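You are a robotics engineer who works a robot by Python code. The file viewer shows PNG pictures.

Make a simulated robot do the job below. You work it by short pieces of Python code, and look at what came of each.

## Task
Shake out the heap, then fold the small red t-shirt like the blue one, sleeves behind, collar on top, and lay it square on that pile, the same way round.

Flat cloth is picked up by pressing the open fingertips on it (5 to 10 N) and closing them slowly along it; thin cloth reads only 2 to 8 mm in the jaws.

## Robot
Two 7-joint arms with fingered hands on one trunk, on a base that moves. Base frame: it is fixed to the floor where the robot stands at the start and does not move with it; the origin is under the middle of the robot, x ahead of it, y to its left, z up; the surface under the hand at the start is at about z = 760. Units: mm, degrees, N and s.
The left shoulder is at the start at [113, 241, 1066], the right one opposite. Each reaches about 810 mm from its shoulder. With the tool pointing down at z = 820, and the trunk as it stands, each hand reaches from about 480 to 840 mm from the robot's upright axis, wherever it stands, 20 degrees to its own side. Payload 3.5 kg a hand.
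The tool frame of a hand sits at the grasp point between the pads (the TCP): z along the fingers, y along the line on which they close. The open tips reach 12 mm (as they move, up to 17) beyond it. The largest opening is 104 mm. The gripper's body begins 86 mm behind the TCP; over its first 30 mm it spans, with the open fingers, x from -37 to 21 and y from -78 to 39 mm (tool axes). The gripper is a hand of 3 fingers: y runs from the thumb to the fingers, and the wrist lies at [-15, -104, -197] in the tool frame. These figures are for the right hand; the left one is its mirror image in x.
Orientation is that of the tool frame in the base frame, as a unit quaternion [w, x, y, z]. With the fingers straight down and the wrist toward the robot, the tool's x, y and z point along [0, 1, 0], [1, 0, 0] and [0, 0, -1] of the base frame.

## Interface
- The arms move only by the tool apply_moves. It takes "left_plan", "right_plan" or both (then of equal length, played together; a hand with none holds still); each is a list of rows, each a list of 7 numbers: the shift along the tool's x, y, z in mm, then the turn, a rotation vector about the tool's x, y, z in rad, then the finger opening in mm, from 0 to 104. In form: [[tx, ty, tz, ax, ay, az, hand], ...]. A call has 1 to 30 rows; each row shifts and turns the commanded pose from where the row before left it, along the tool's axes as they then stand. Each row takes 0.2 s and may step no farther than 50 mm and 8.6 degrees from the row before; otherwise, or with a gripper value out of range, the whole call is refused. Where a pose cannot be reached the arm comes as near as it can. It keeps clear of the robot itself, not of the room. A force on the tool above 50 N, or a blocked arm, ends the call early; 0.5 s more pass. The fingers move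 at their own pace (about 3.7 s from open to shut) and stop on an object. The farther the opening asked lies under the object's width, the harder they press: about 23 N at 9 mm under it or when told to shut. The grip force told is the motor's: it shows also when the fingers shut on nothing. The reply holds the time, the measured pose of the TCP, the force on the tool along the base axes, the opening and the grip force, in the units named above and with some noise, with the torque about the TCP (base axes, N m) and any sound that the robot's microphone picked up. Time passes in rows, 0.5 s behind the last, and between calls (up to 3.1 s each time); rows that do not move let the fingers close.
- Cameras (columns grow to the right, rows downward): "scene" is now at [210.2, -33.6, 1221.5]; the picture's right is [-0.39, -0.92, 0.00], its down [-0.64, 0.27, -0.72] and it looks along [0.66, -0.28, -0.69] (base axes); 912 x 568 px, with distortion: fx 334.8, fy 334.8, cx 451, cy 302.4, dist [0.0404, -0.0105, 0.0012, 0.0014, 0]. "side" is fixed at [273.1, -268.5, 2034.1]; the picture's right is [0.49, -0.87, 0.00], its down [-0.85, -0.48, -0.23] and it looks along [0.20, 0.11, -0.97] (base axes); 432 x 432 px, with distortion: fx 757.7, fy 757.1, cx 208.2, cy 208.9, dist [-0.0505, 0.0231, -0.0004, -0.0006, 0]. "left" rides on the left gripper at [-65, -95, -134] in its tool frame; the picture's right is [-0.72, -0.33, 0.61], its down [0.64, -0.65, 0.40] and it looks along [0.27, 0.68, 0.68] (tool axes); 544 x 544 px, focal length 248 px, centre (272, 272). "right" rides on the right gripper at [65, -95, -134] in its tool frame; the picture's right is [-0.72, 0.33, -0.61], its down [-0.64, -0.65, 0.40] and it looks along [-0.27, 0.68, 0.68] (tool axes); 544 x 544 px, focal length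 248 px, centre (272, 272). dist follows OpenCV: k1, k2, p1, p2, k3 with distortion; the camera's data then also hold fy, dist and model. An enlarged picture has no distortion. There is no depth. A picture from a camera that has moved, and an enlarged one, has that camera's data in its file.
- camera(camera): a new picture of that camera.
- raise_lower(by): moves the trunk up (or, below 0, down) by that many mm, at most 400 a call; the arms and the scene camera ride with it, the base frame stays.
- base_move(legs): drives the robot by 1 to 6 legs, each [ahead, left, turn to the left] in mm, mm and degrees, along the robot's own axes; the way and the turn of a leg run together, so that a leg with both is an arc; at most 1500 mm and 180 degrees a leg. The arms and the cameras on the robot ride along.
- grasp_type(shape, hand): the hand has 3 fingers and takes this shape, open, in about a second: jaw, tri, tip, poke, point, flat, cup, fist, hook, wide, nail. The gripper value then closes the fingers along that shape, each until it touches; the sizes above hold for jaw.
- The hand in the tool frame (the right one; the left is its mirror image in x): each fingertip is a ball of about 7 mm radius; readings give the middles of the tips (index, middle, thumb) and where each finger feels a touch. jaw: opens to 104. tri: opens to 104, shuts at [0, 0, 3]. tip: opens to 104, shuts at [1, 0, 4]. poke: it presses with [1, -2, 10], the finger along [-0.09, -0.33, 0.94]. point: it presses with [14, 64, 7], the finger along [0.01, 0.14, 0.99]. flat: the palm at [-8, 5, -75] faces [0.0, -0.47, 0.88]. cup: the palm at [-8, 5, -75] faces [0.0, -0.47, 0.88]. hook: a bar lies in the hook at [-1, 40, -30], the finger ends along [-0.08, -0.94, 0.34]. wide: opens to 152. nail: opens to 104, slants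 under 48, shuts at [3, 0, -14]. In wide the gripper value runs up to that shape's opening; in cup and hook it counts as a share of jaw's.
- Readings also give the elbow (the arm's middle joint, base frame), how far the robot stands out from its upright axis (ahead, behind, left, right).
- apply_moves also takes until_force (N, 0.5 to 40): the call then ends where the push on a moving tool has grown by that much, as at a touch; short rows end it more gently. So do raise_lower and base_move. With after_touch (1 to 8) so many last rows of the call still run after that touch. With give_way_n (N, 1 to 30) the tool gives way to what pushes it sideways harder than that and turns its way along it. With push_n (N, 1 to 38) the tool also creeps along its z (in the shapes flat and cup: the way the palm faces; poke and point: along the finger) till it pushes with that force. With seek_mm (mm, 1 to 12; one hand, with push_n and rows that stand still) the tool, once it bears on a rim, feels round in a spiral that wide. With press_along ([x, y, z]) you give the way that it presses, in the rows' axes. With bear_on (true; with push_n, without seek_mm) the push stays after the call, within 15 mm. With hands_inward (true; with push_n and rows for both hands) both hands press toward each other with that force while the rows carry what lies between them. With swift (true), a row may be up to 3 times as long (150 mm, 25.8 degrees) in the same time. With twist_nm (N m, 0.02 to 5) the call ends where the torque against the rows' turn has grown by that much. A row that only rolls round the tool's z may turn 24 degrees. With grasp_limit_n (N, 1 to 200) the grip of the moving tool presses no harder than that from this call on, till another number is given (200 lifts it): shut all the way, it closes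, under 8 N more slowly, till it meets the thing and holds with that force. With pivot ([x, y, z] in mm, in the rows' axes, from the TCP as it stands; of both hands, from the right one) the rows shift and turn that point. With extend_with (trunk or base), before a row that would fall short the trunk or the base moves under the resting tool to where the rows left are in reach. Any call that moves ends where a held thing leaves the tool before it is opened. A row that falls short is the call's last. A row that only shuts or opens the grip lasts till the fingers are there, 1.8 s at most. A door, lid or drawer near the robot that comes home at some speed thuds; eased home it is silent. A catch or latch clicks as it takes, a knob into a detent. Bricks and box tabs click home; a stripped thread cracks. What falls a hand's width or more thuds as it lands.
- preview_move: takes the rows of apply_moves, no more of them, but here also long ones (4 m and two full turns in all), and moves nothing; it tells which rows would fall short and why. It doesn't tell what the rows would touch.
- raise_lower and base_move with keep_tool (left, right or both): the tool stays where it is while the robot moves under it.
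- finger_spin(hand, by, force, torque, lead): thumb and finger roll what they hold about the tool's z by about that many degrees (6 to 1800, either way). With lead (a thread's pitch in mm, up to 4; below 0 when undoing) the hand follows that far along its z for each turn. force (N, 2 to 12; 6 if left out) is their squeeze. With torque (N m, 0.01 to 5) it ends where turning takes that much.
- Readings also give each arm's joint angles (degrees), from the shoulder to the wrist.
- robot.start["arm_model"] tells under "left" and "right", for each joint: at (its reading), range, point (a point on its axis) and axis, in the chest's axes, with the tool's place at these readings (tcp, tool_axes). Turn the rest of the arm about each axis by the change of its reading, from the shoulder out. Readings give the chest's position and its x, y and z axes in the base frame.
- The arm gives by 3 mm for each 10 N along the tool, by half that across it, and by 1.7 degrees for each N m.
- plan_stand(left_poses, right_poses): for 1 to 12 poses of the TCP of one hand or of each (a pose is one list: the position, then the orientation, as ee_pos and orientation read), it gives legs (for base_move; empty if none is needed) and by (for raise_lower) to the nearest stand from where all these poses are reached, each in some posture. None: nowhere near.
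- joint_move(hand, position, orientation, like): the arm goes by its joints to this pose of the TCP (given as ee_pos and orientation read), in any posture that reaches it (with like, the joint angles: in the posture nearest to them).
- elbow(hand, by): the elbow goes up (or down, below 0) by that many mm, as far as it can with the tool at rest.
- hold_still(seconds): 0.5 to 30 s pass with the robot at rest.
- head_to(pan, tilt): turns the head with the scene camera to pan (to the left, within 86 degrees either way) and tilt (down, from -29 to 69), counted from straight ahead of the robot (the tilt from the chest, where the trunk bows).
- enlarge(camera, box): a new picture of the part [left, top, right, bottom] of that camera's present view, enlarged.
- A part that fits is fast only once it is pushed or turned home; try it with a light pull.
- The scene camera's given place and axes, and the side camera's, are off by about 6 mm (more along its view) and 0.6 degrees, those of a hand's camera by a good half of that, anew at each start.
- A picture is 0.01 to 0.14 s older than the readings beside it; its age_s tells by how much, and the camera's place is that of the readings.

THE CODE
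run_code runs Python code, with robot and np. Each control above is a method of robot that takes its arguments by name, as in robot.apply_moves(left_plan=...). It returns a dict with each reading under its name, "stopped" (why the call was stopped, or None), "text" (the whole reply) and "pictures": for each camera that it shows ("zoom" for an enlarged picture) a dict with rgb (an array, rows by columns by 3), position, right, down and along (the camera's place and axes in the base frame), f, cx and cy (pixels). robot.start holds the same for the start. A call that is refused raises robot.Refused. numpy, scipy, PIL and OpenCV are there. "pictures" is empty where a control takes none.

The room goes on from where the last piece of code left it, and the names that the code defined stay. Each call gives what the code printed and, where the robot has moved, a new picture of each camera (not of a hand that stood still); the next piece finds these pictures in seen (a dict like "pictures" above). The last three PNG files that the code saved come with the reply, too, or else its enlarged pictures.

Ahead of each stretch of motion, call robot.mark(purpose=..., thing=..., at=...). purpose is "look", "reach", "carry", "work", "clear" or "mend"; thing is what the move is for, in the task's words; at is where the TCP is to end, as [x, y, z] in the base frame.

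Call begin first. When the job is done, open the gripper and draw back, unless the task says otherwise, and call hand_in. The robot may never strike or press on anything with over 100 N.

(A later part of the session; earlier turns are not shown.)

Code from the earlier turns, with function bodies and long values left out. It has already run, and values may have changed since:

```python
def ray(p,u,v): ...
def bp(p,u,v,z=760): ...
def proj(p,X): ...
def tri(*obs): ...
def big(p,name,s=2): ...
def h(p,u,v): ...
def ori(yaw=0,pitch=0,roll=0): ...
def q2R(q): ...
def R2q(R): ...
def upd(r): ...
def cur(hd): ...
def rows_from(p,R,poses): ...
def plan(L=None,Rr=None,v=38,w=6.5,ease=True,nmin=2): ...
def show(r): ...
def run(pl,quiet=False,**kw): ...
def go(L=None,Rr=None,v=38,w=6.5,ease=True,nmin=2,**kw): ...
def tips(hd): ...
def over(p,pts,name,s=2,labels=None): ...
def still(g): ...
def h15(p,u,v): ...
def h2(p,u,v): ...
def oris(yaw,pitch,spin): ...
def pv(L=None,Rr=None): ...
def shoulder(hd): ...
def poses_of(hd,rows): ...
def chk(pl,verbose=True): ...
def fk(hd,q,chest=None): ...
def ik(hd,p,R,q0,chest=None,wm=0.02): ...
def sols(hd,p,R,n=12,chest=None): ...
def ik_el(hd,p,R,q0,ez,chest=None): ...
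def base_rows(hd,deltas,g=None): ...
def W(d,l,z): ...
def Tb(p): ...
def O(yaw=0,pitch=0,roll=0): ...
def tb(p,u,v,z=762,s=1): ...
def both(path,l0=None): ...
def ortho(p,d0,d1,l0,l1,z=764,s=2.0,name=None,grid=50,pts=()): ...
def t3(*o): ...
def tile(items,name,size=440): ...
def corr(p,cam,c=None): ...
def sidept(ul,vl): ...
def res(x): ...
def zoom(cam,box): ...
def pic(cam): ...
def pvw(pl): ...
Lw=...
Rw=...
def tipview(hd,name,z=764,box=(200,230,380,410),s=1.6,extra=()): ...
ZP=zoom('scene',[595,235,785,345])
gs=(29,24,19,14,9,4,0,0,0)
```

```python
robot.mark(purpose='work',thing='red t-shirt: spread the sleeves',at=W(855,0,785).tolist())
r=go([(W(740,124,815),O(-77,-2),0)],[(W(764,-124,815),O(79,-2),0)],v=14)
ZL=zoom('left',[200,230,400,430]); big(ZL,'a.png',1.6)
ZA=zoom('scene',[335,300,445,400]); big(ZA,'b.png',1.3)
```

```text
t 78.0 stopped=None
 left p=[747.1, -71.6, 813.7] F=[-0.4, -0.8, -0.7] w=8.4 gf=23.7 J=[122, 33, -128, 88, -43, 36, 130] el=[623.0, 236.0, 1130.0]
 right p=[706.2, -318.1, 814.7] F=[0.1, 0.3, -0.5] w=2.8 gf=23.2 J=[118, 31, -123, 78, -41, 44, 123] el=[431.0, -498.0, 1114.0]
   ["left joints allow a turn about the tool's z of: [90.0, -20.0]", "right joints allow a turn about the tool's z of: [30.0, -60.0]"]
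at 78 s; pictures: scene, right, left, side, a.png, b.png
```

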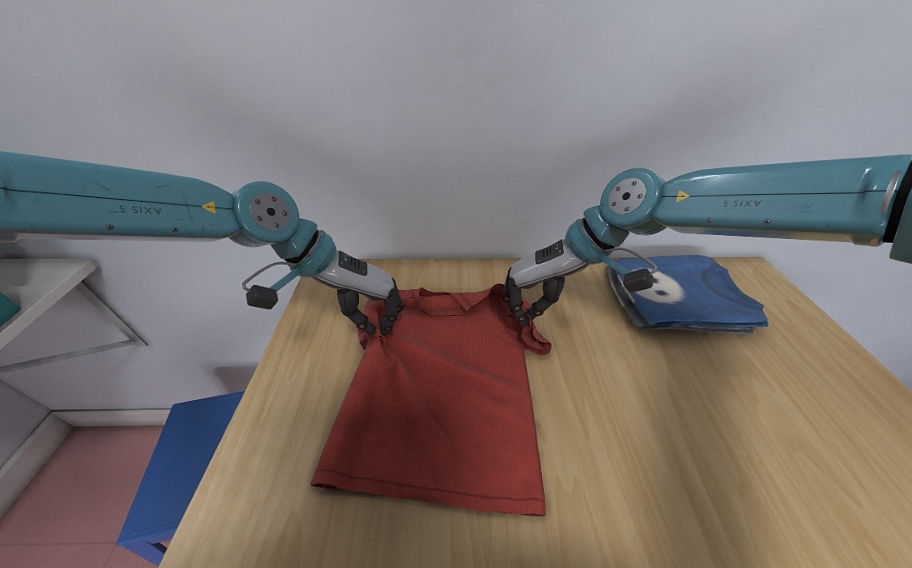

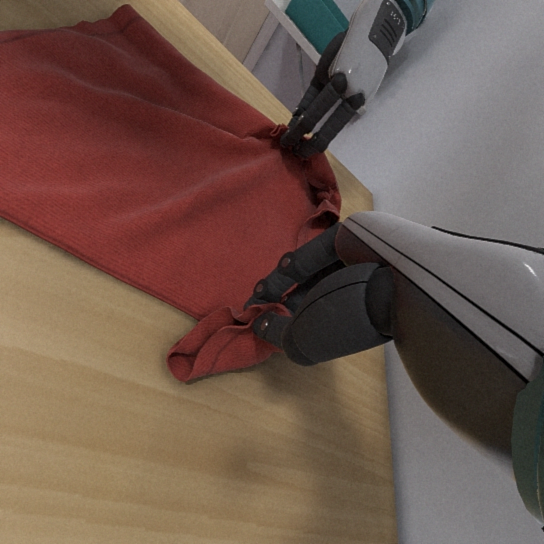

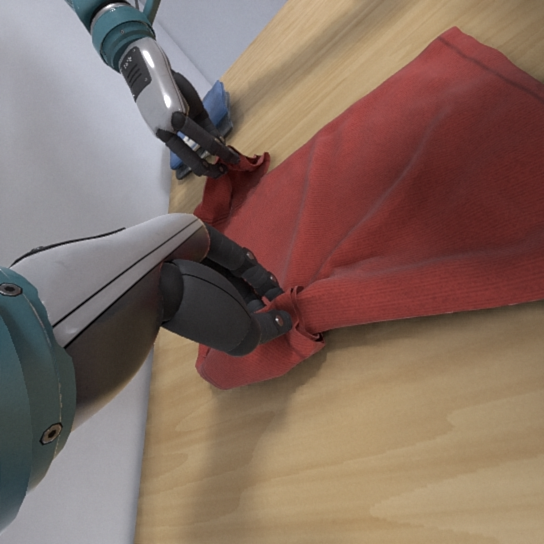

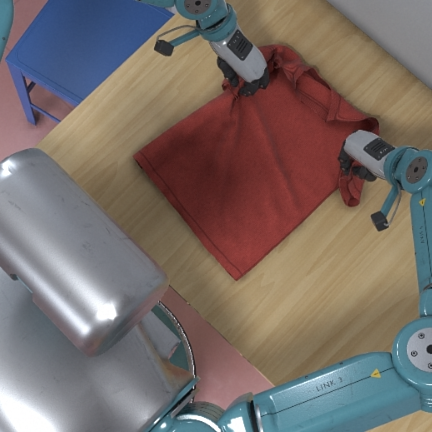

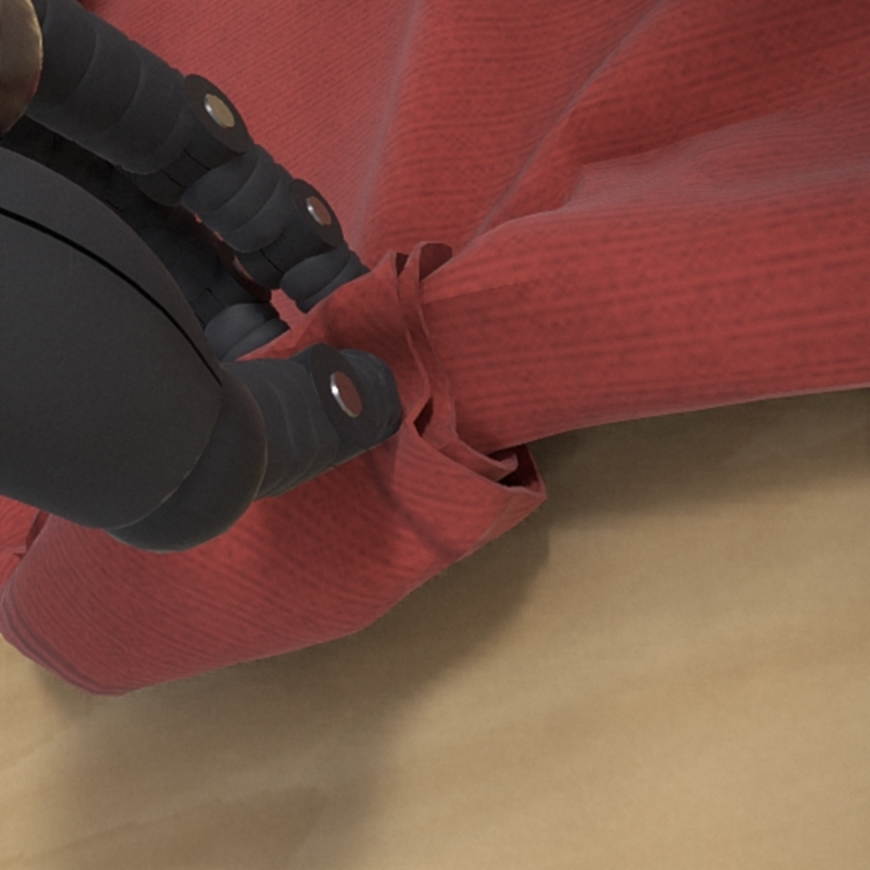

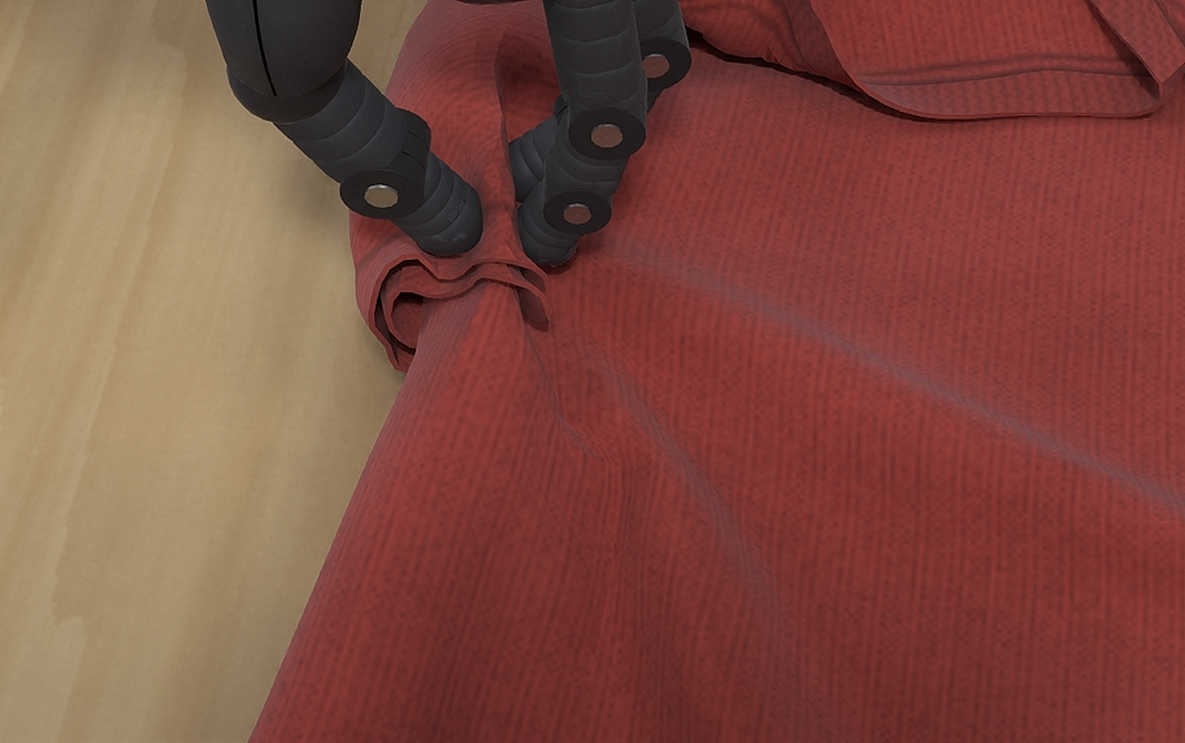

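```python
robot.mark(purpose='mend',thing='red t-shirt: free the body from the left sleeve pinch',at=W(738,130,790).tolist())
r=go([(W(736,134,788),O(-78,-4),0)],v=12,quiet=True)
r=run({'left':[still(20),still(30),still(36),still(36)]})
ZL=zoom('left',[200,230,400,430]); big(ZL,'a.png',1.6)
ZA=zoom('scene',[330,305,440,405]); big(ZA,'b.png',1.3)
```

```text
t 81.7 stopped=None
 left p=[745.2, -61.5, 788.5] F=[-0.5, -0.5, 0.5] w=35.3 gf=0.1 J=[121, 32, -129, 88, -44, 35, 129] el=[625.0, 233.0, 1122.0]
 right p=[706.0, -318.2, 814.8] F=[0.2, 0.3, -0.7] w=1.6 gf=22.9 J=[118, 31, -123, 78, -41, 44, 123] el=[431.0, -498.0, 1115.0]
   ["left joints allow a turn about the tool's z of: [90.0, -20.0]"]
at 82 s; pictures: scene, left, side, a.png, b.png
```

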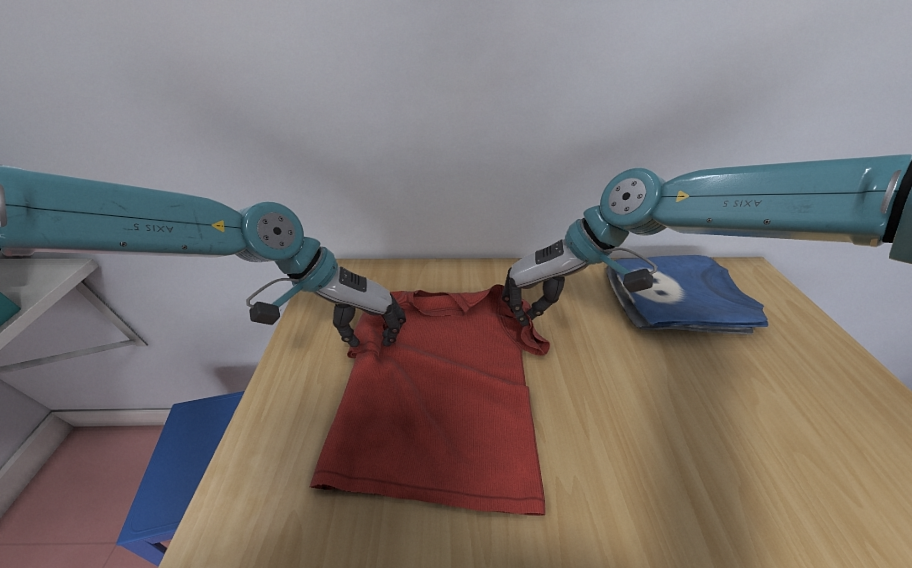

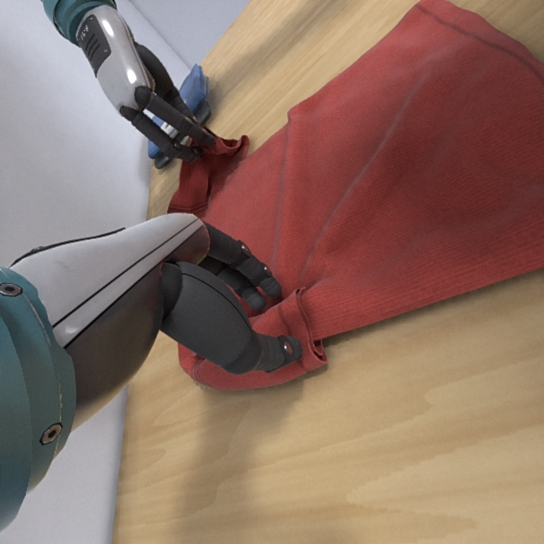

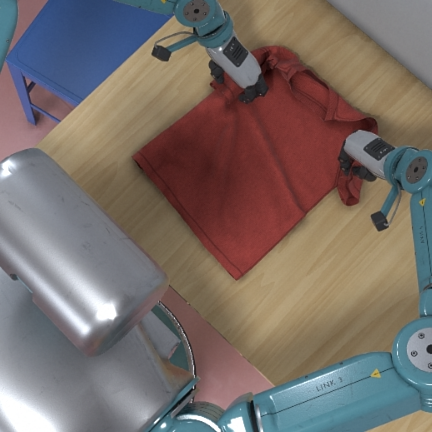

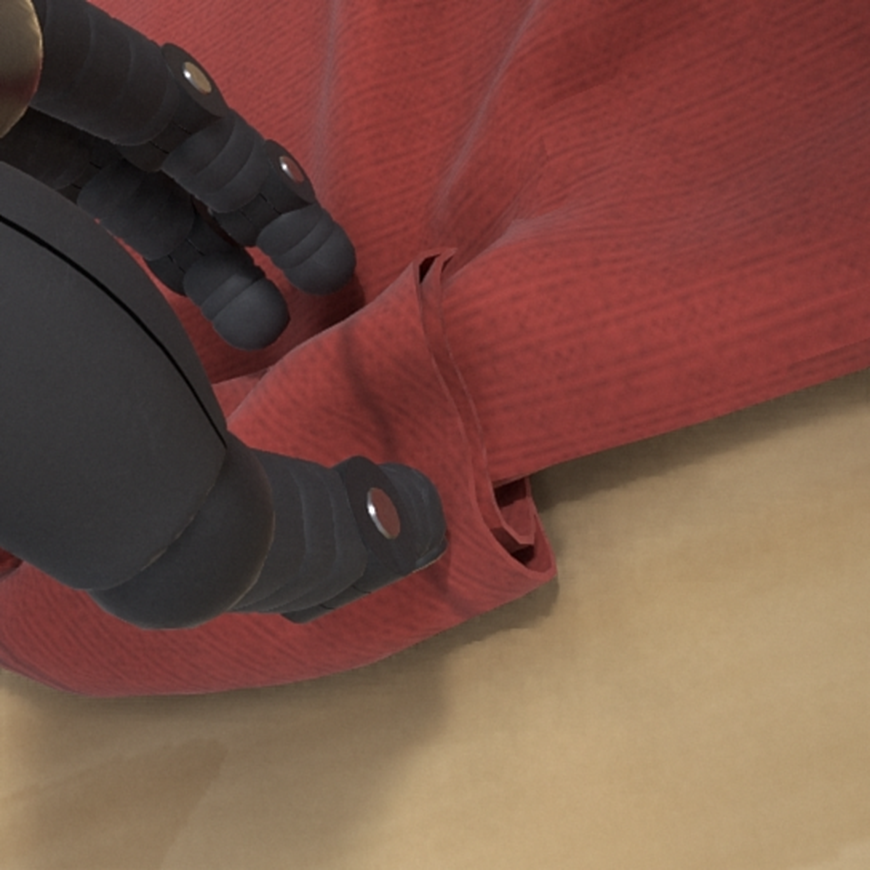

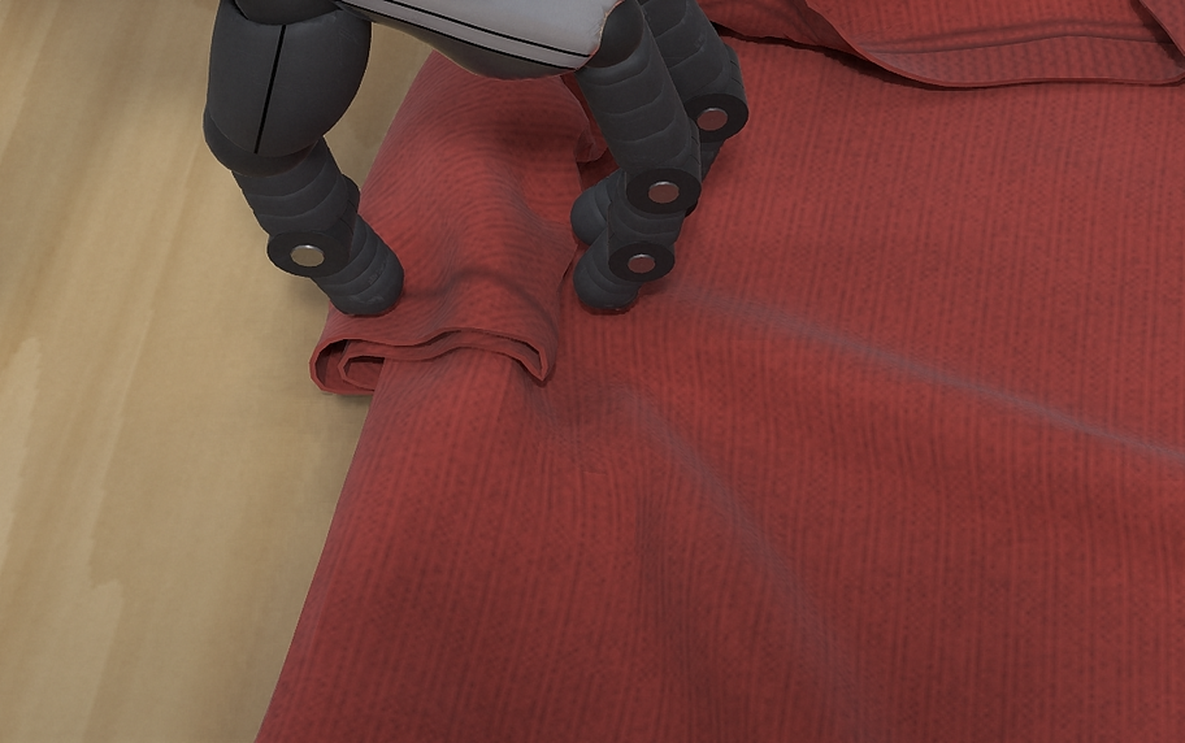

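```python
def epi(pa,ua,va,pb,name,s,zs=(760,770,780,790,800)):
    P=[];L=[]
    for (u,v) in zip(ua,va):
        for z in zs: P.append(bp(pa,u,v,z)); L.append(z-700)
    over(pb,P,name,s,labels=L)
print('inner corner',t3((ZA,542,384,1.3),(ZL,455,249,1.6)))
print('inner top',t3((ZA,541,350,1.3),(ZL,420,262,1.6)))
print('outer',t3((ZA,311,362,1.3),(ZL,548,575,1.6)))
print('body edge',t3((ZA,383,360,1.3),(ZL,494,482,1.6)))
ZS=zoom('side',[205,35,305,135]); ZR=zoom('right',[250,100,350,200])
epi(ZA,[470/1.3,490/1.3,500/1.3],[327/1.3,268/1.3,130/1.3],ZL,'a.png',1.8)
big(ZS,'b.png',2); big(ZR,'c.png',1.6); print(Tb(tips('left')))
```

```text
inner corner (array([708.6, 119. , 780.3]), [0.6, 0.6])
inner top (array([714.3, 119.7, 783.9]), [0.1, 0.1])
outer (array([713.9, 170.8, 778.3]), [1.1, 1.1])
body edge (array([717. , 155.6, 776.6]), [0.0, 0.0])
[[735.6 107.8 782.5]
 [751.6 112.3 782.8]
 [730.9 159.  786.5]]
at 82 s; pictures: a.png, b.png, c.png
```

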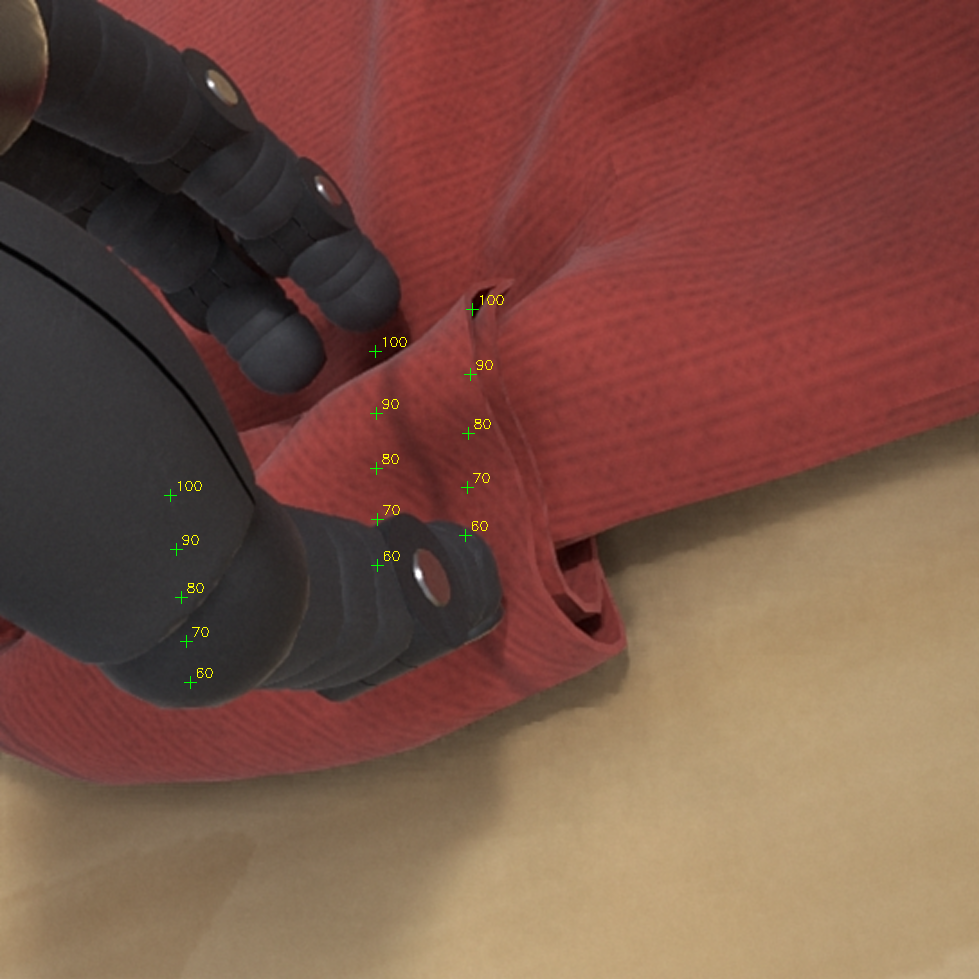

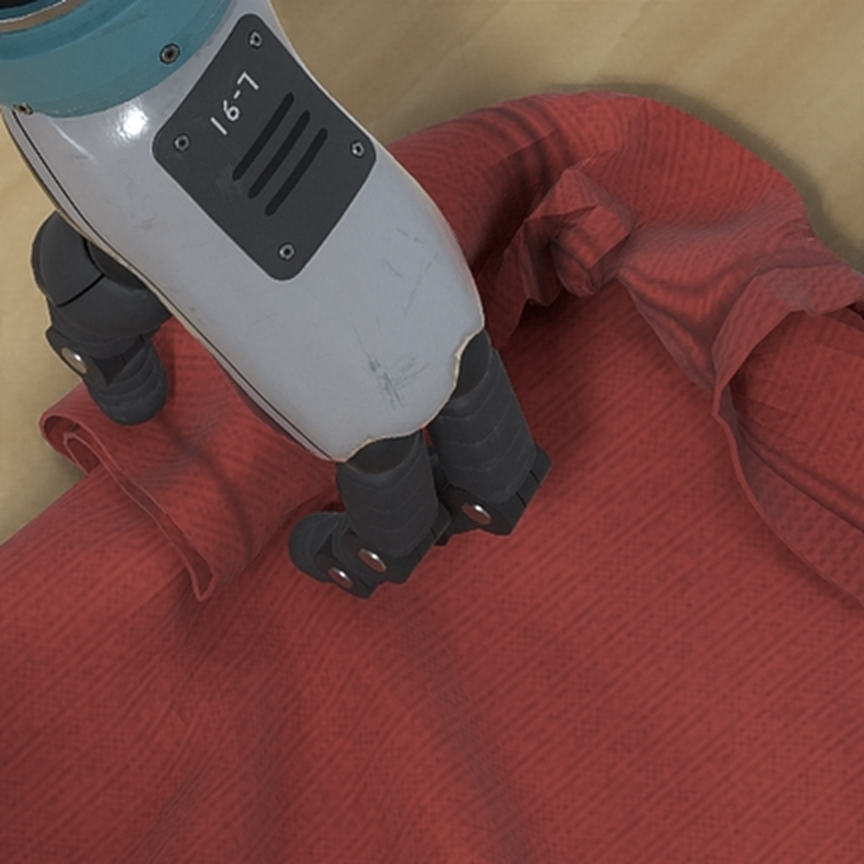

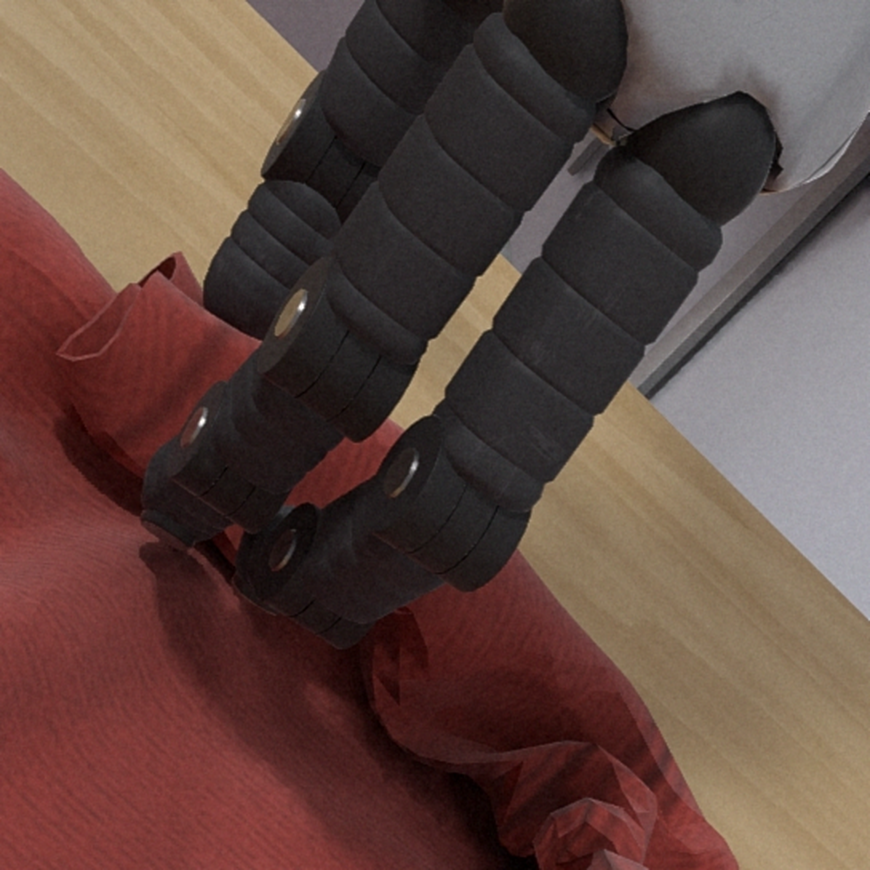

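```python
robot.mark(purpose='mend',thing='red t-shirt: take the left sleeve alone',at=W(730,126,792).tolist())
pl=plan([(W(731,123,786),O(-80,-20),30)],v=5,w=4); assert pvw(pl)
r=run(pl,quiet=True); print(Tb(tips('left')),r['left_force'])
p,R=cur('left'); 
rows=rows_from(p,R,[(W(731,123+dl,786+dz),O(-80,-20),g) for dl,dz,g in[(0,0,25),(0,0,20),(1,1,15),(2,2,10),(3,4,5),(3,5,0),(3,6,0),(3,6,0),(3,6,0)]])
r=run({'left':rows})
ZL=zoom('left',[200,230,400,430]); big(ZL,'a.png',1.6)
ZA=zoom('scene',[330,305,440,405]); big(ZA,'b.png',1.3)
```

```text
7 rows ['every row is in reach']
[[728.3 104.4 775.7]
 [744.9 106.  776.3]
 [726.7 144.9 790.4]] [0.7, 0.2, 1.8]
t 86.3 stopped=None
 left p=[739.2, -67.6, 791.5] F=[0.1, -0.5, 0.8] w=4.7 gf=23.0 J=[125, 20, -133, 83, -51, 45, 141] el=[627.0, 170.0, 1147.0]
 right p=[706.0, -318.2, 814.8] F=[0.1, 0.4, -0.9] w=1.6 gf=22.9 J=[118, 31, -123, 78, -41, 44, 123] el=[431.0, -498.0, 1115.0]
   ["left joints allow a turn about the tool's z of: [60.0, -20.0]"]
at 87 s; pictures: scene, left, side, a.png, b.png
```

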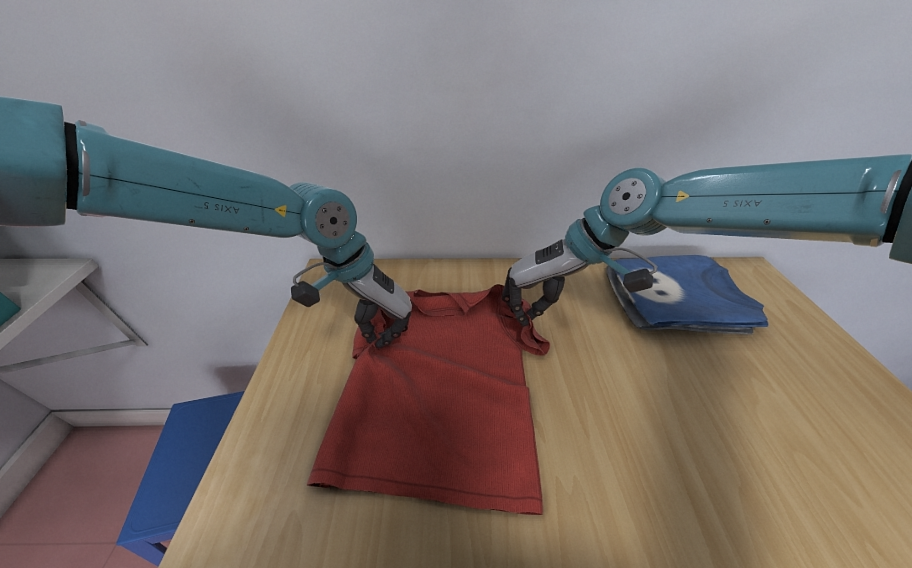

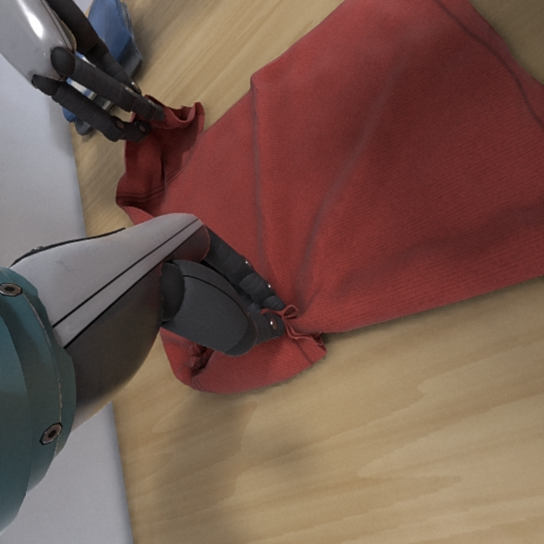

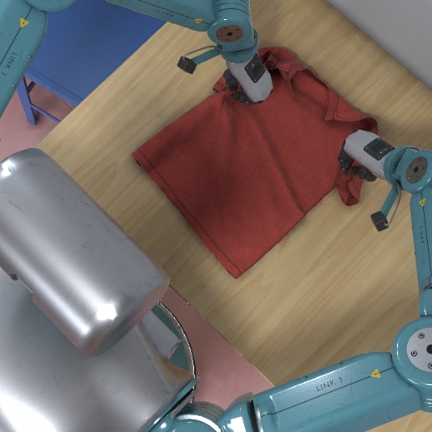

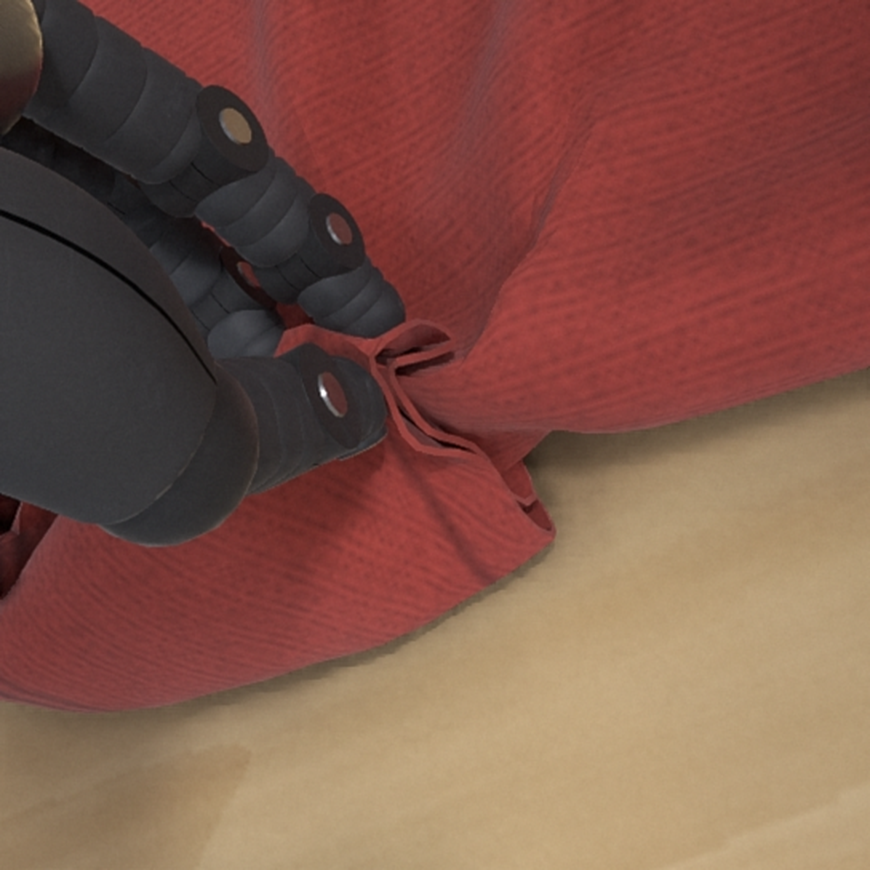

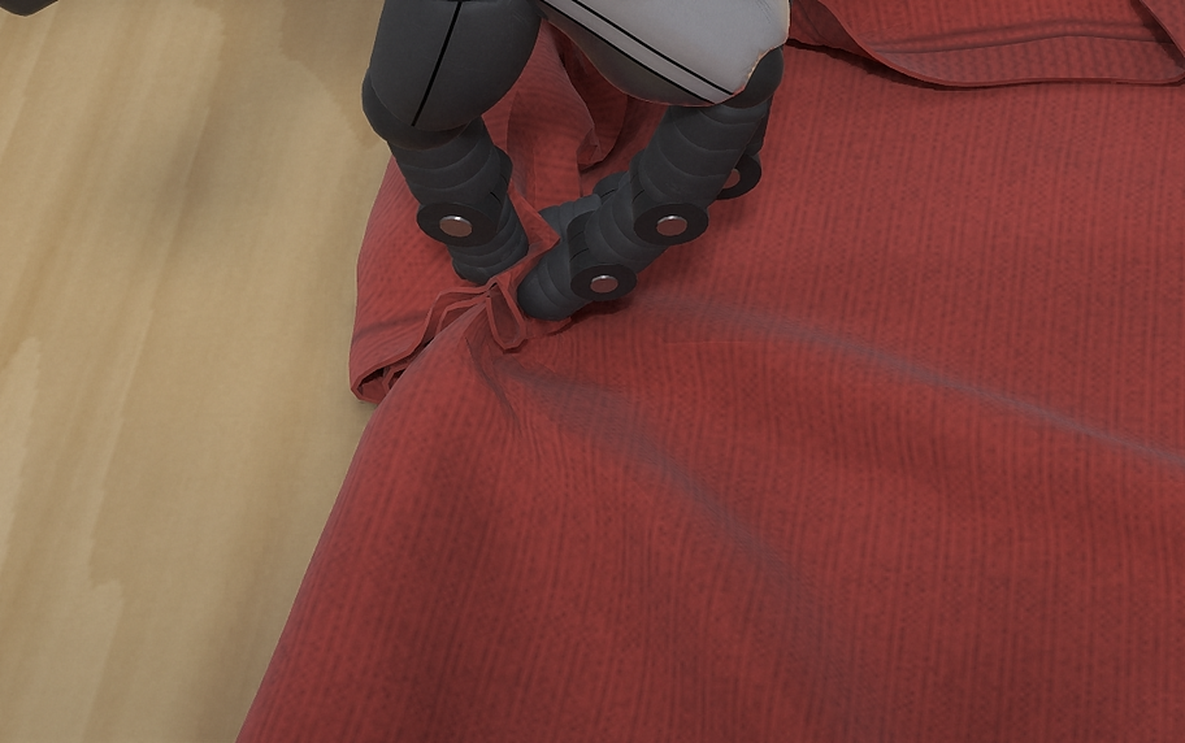

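```python
robot.mark(purpose='work',thing='red t-shirt: spread the sleeves',at=W(855,0,785).tolist())
r=go([(W(742,142,825),O(-78,-8),0)],v=14,w=4)
ZL=zoom('left',[200,230,400,430]); big(ZL,'a.png',1.6)
ZA=zoom('scene',[320,290,430,390]); big(ZA,'b.png',1.3)
```

```text
t 88.8 stopped=None
 left p=[752.9, -54.6, 825.2] F=[-0.3, -0.8, 0.3] w=2.8 gf=23.0 J=[125, 31, -128, 86, -47, 43, 134] el=[621.0, 230.0, 1142.0]
 right p=[705.9, -318.1, 814.8] F=[0.3, 0.4, -0.6] w=1.6 gf=22.7 J=[118, 31, -123, 78, -41, 44, 123] el=[431.0, -498.0, 1115.0]
   ["left joints allow a turn about the tool's z of: [80.0, -20.0]"]
at 89 s; pictures: scene, left, side, a.png, b.png
```

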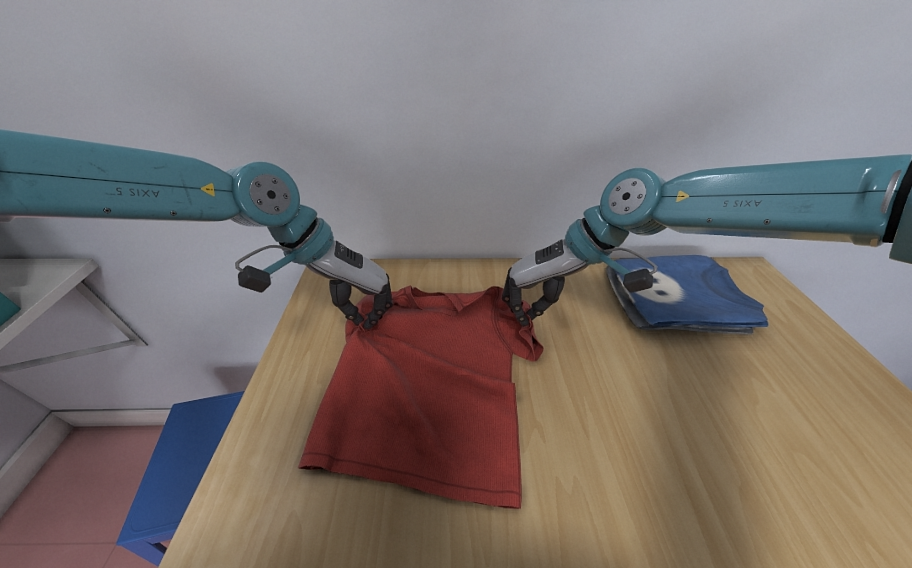

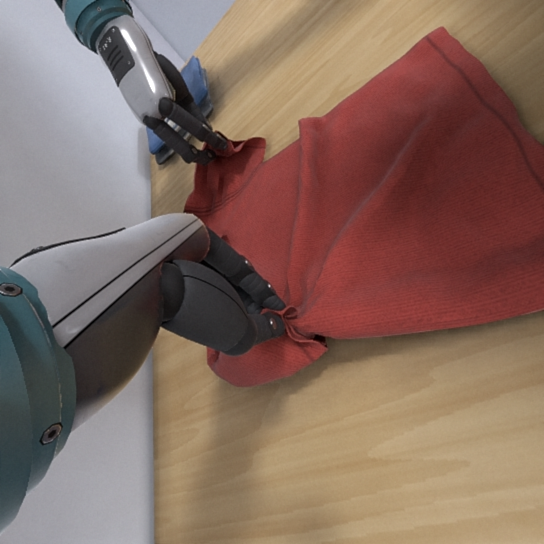

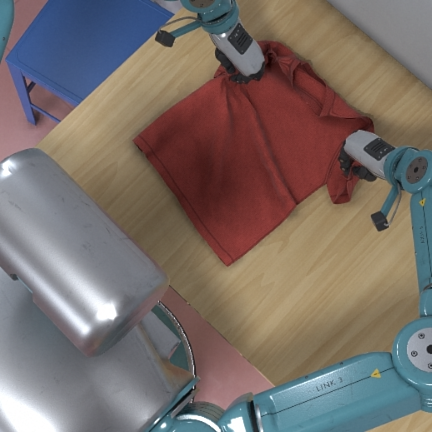

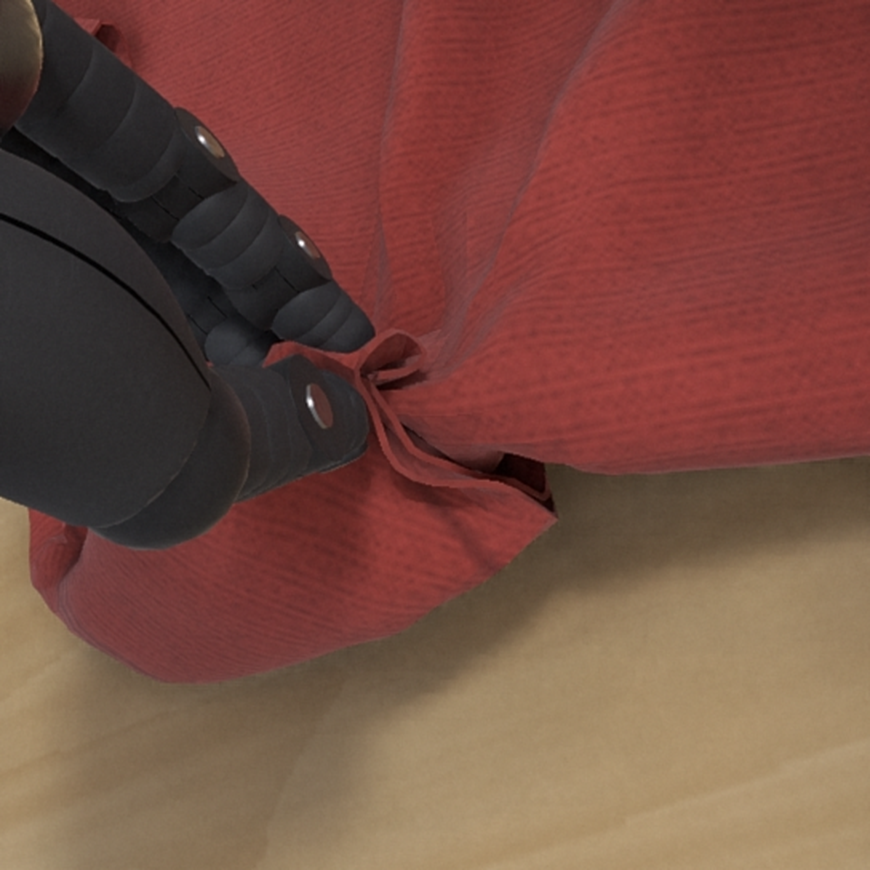

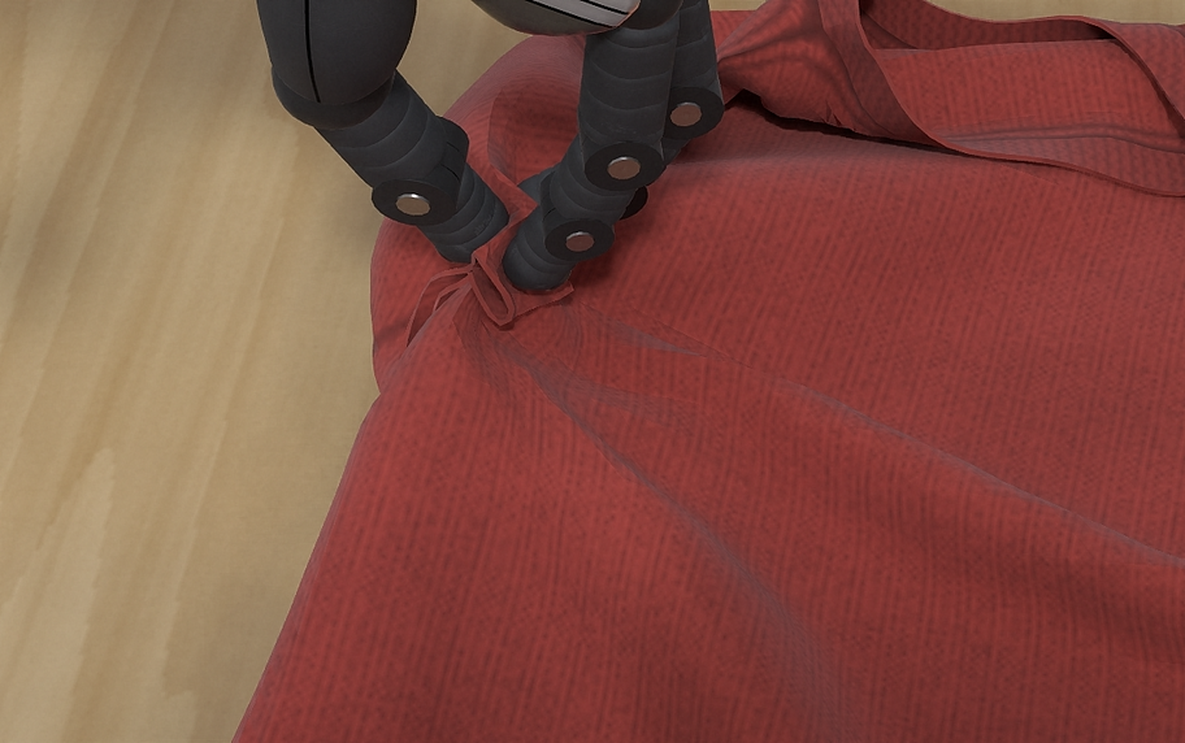

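```python
r=go([(W(748,150,830),O(-77,-5),0)],v=6,w=2,ease=False,grasp_limit_n=2.5)
pl=plan([(W(765,175,840),O(-76,0),0),(W(775,190,840),O(-75,3),0)],[(W(800,-180,845),O(76,3),0),(W(815,-222,840),O(74,6),0)],v=12,w=3); assert pvw(pl)
r=run(pl,until_force=4)
ZL=zoom('left',[200,230,400,430]); big(ZL,'a.png',1.6)
```

```text
t 89.9 stopped=None
 left p=[762.0, -48.7, 830.2] F=[-0.2, -0.8, 0.4] w=1.6 gf=3.8 J=[124, 34, -126, 86, -46, 43, 131] el=[619.0, 244.0, 1136.0]
 right p=[706.0, -318.2, 814.8] F=[0.3, 0.3, -0.7] w=1.6 gf=23.1 J=[118, 31, -123, 78, -41, 44, 123] el=[431.0, -498.0, 1115.0]
   ["left joints allow a turn about the tool's z of: [80.0, -20.0]"]
12 rows ['every row is in reach']
t 95.4 stopped=None
 left p=[798.0, -17.5, 839.8] F=[-0.2, -1.3, 0.0] w=0.0 gf=2.1 J=[118, 42, -118, 79, -40, 47, 118] el=[614.0, 277.0, 1107.1]
 right p=[729.6, -425.0, 840.2] F=[0.0, 0.5, -0.2] w=1.6 gf=23.1 J=[112, 39, -114, 61, -33, 56, 106] el=[405.0, -528.0, 1086.0]
   ["left joints allow a turn about the tool's z of: [60.0, -30.0]", "right joints allow a turn about the tool's z of: [40.0, -30.0]"]
at 96 s; pictures: scene, right, left, side, a.png
```

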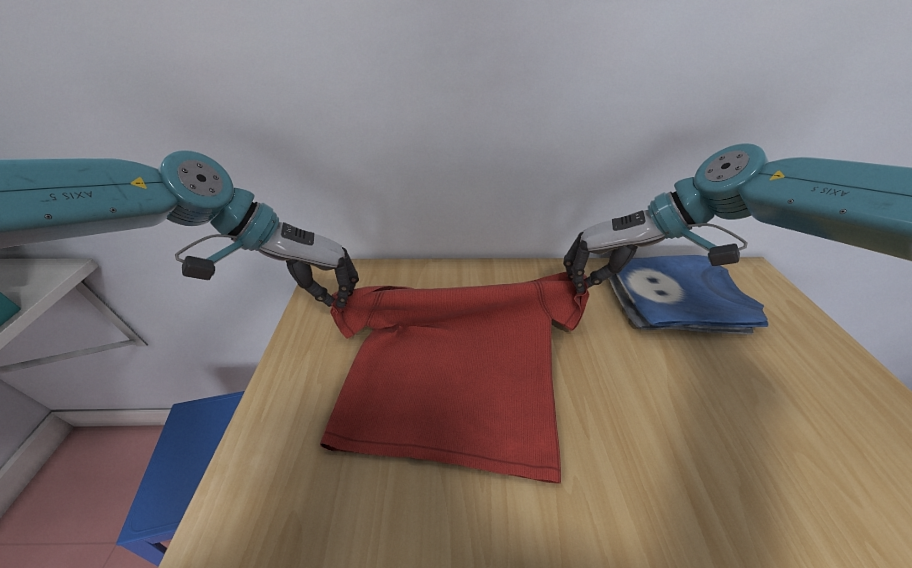

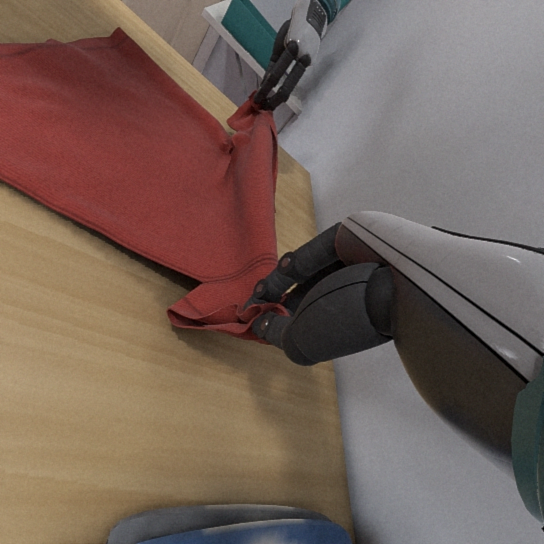

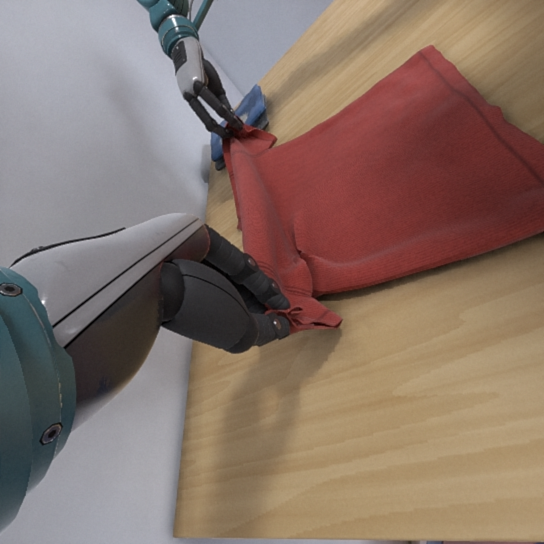

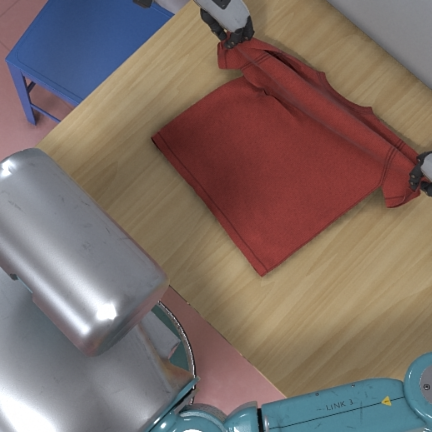

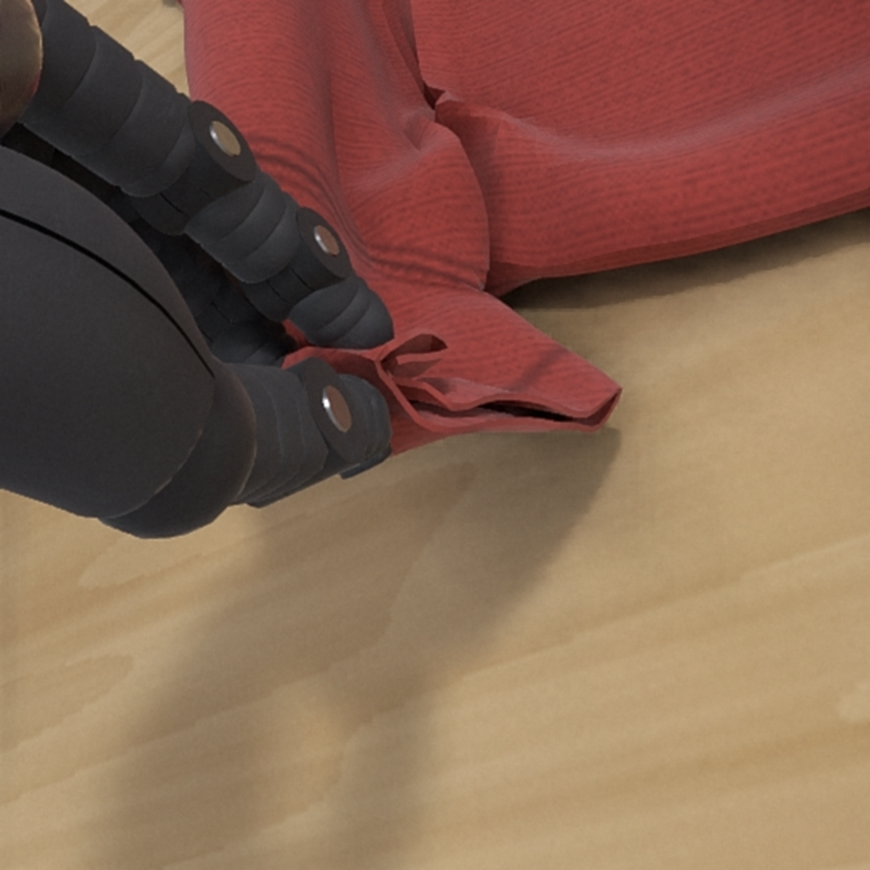

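```python
ZS=zoom('side',[130,0,432,302]); ortho(ZS,500,990,-280,280,s=2,name='a.png')
ZA=zoom('scene',[305,255,605,495]); big(ZA,'b.png',1.4)
```

```text
at 96 s; pictures: a.png, b.png
```

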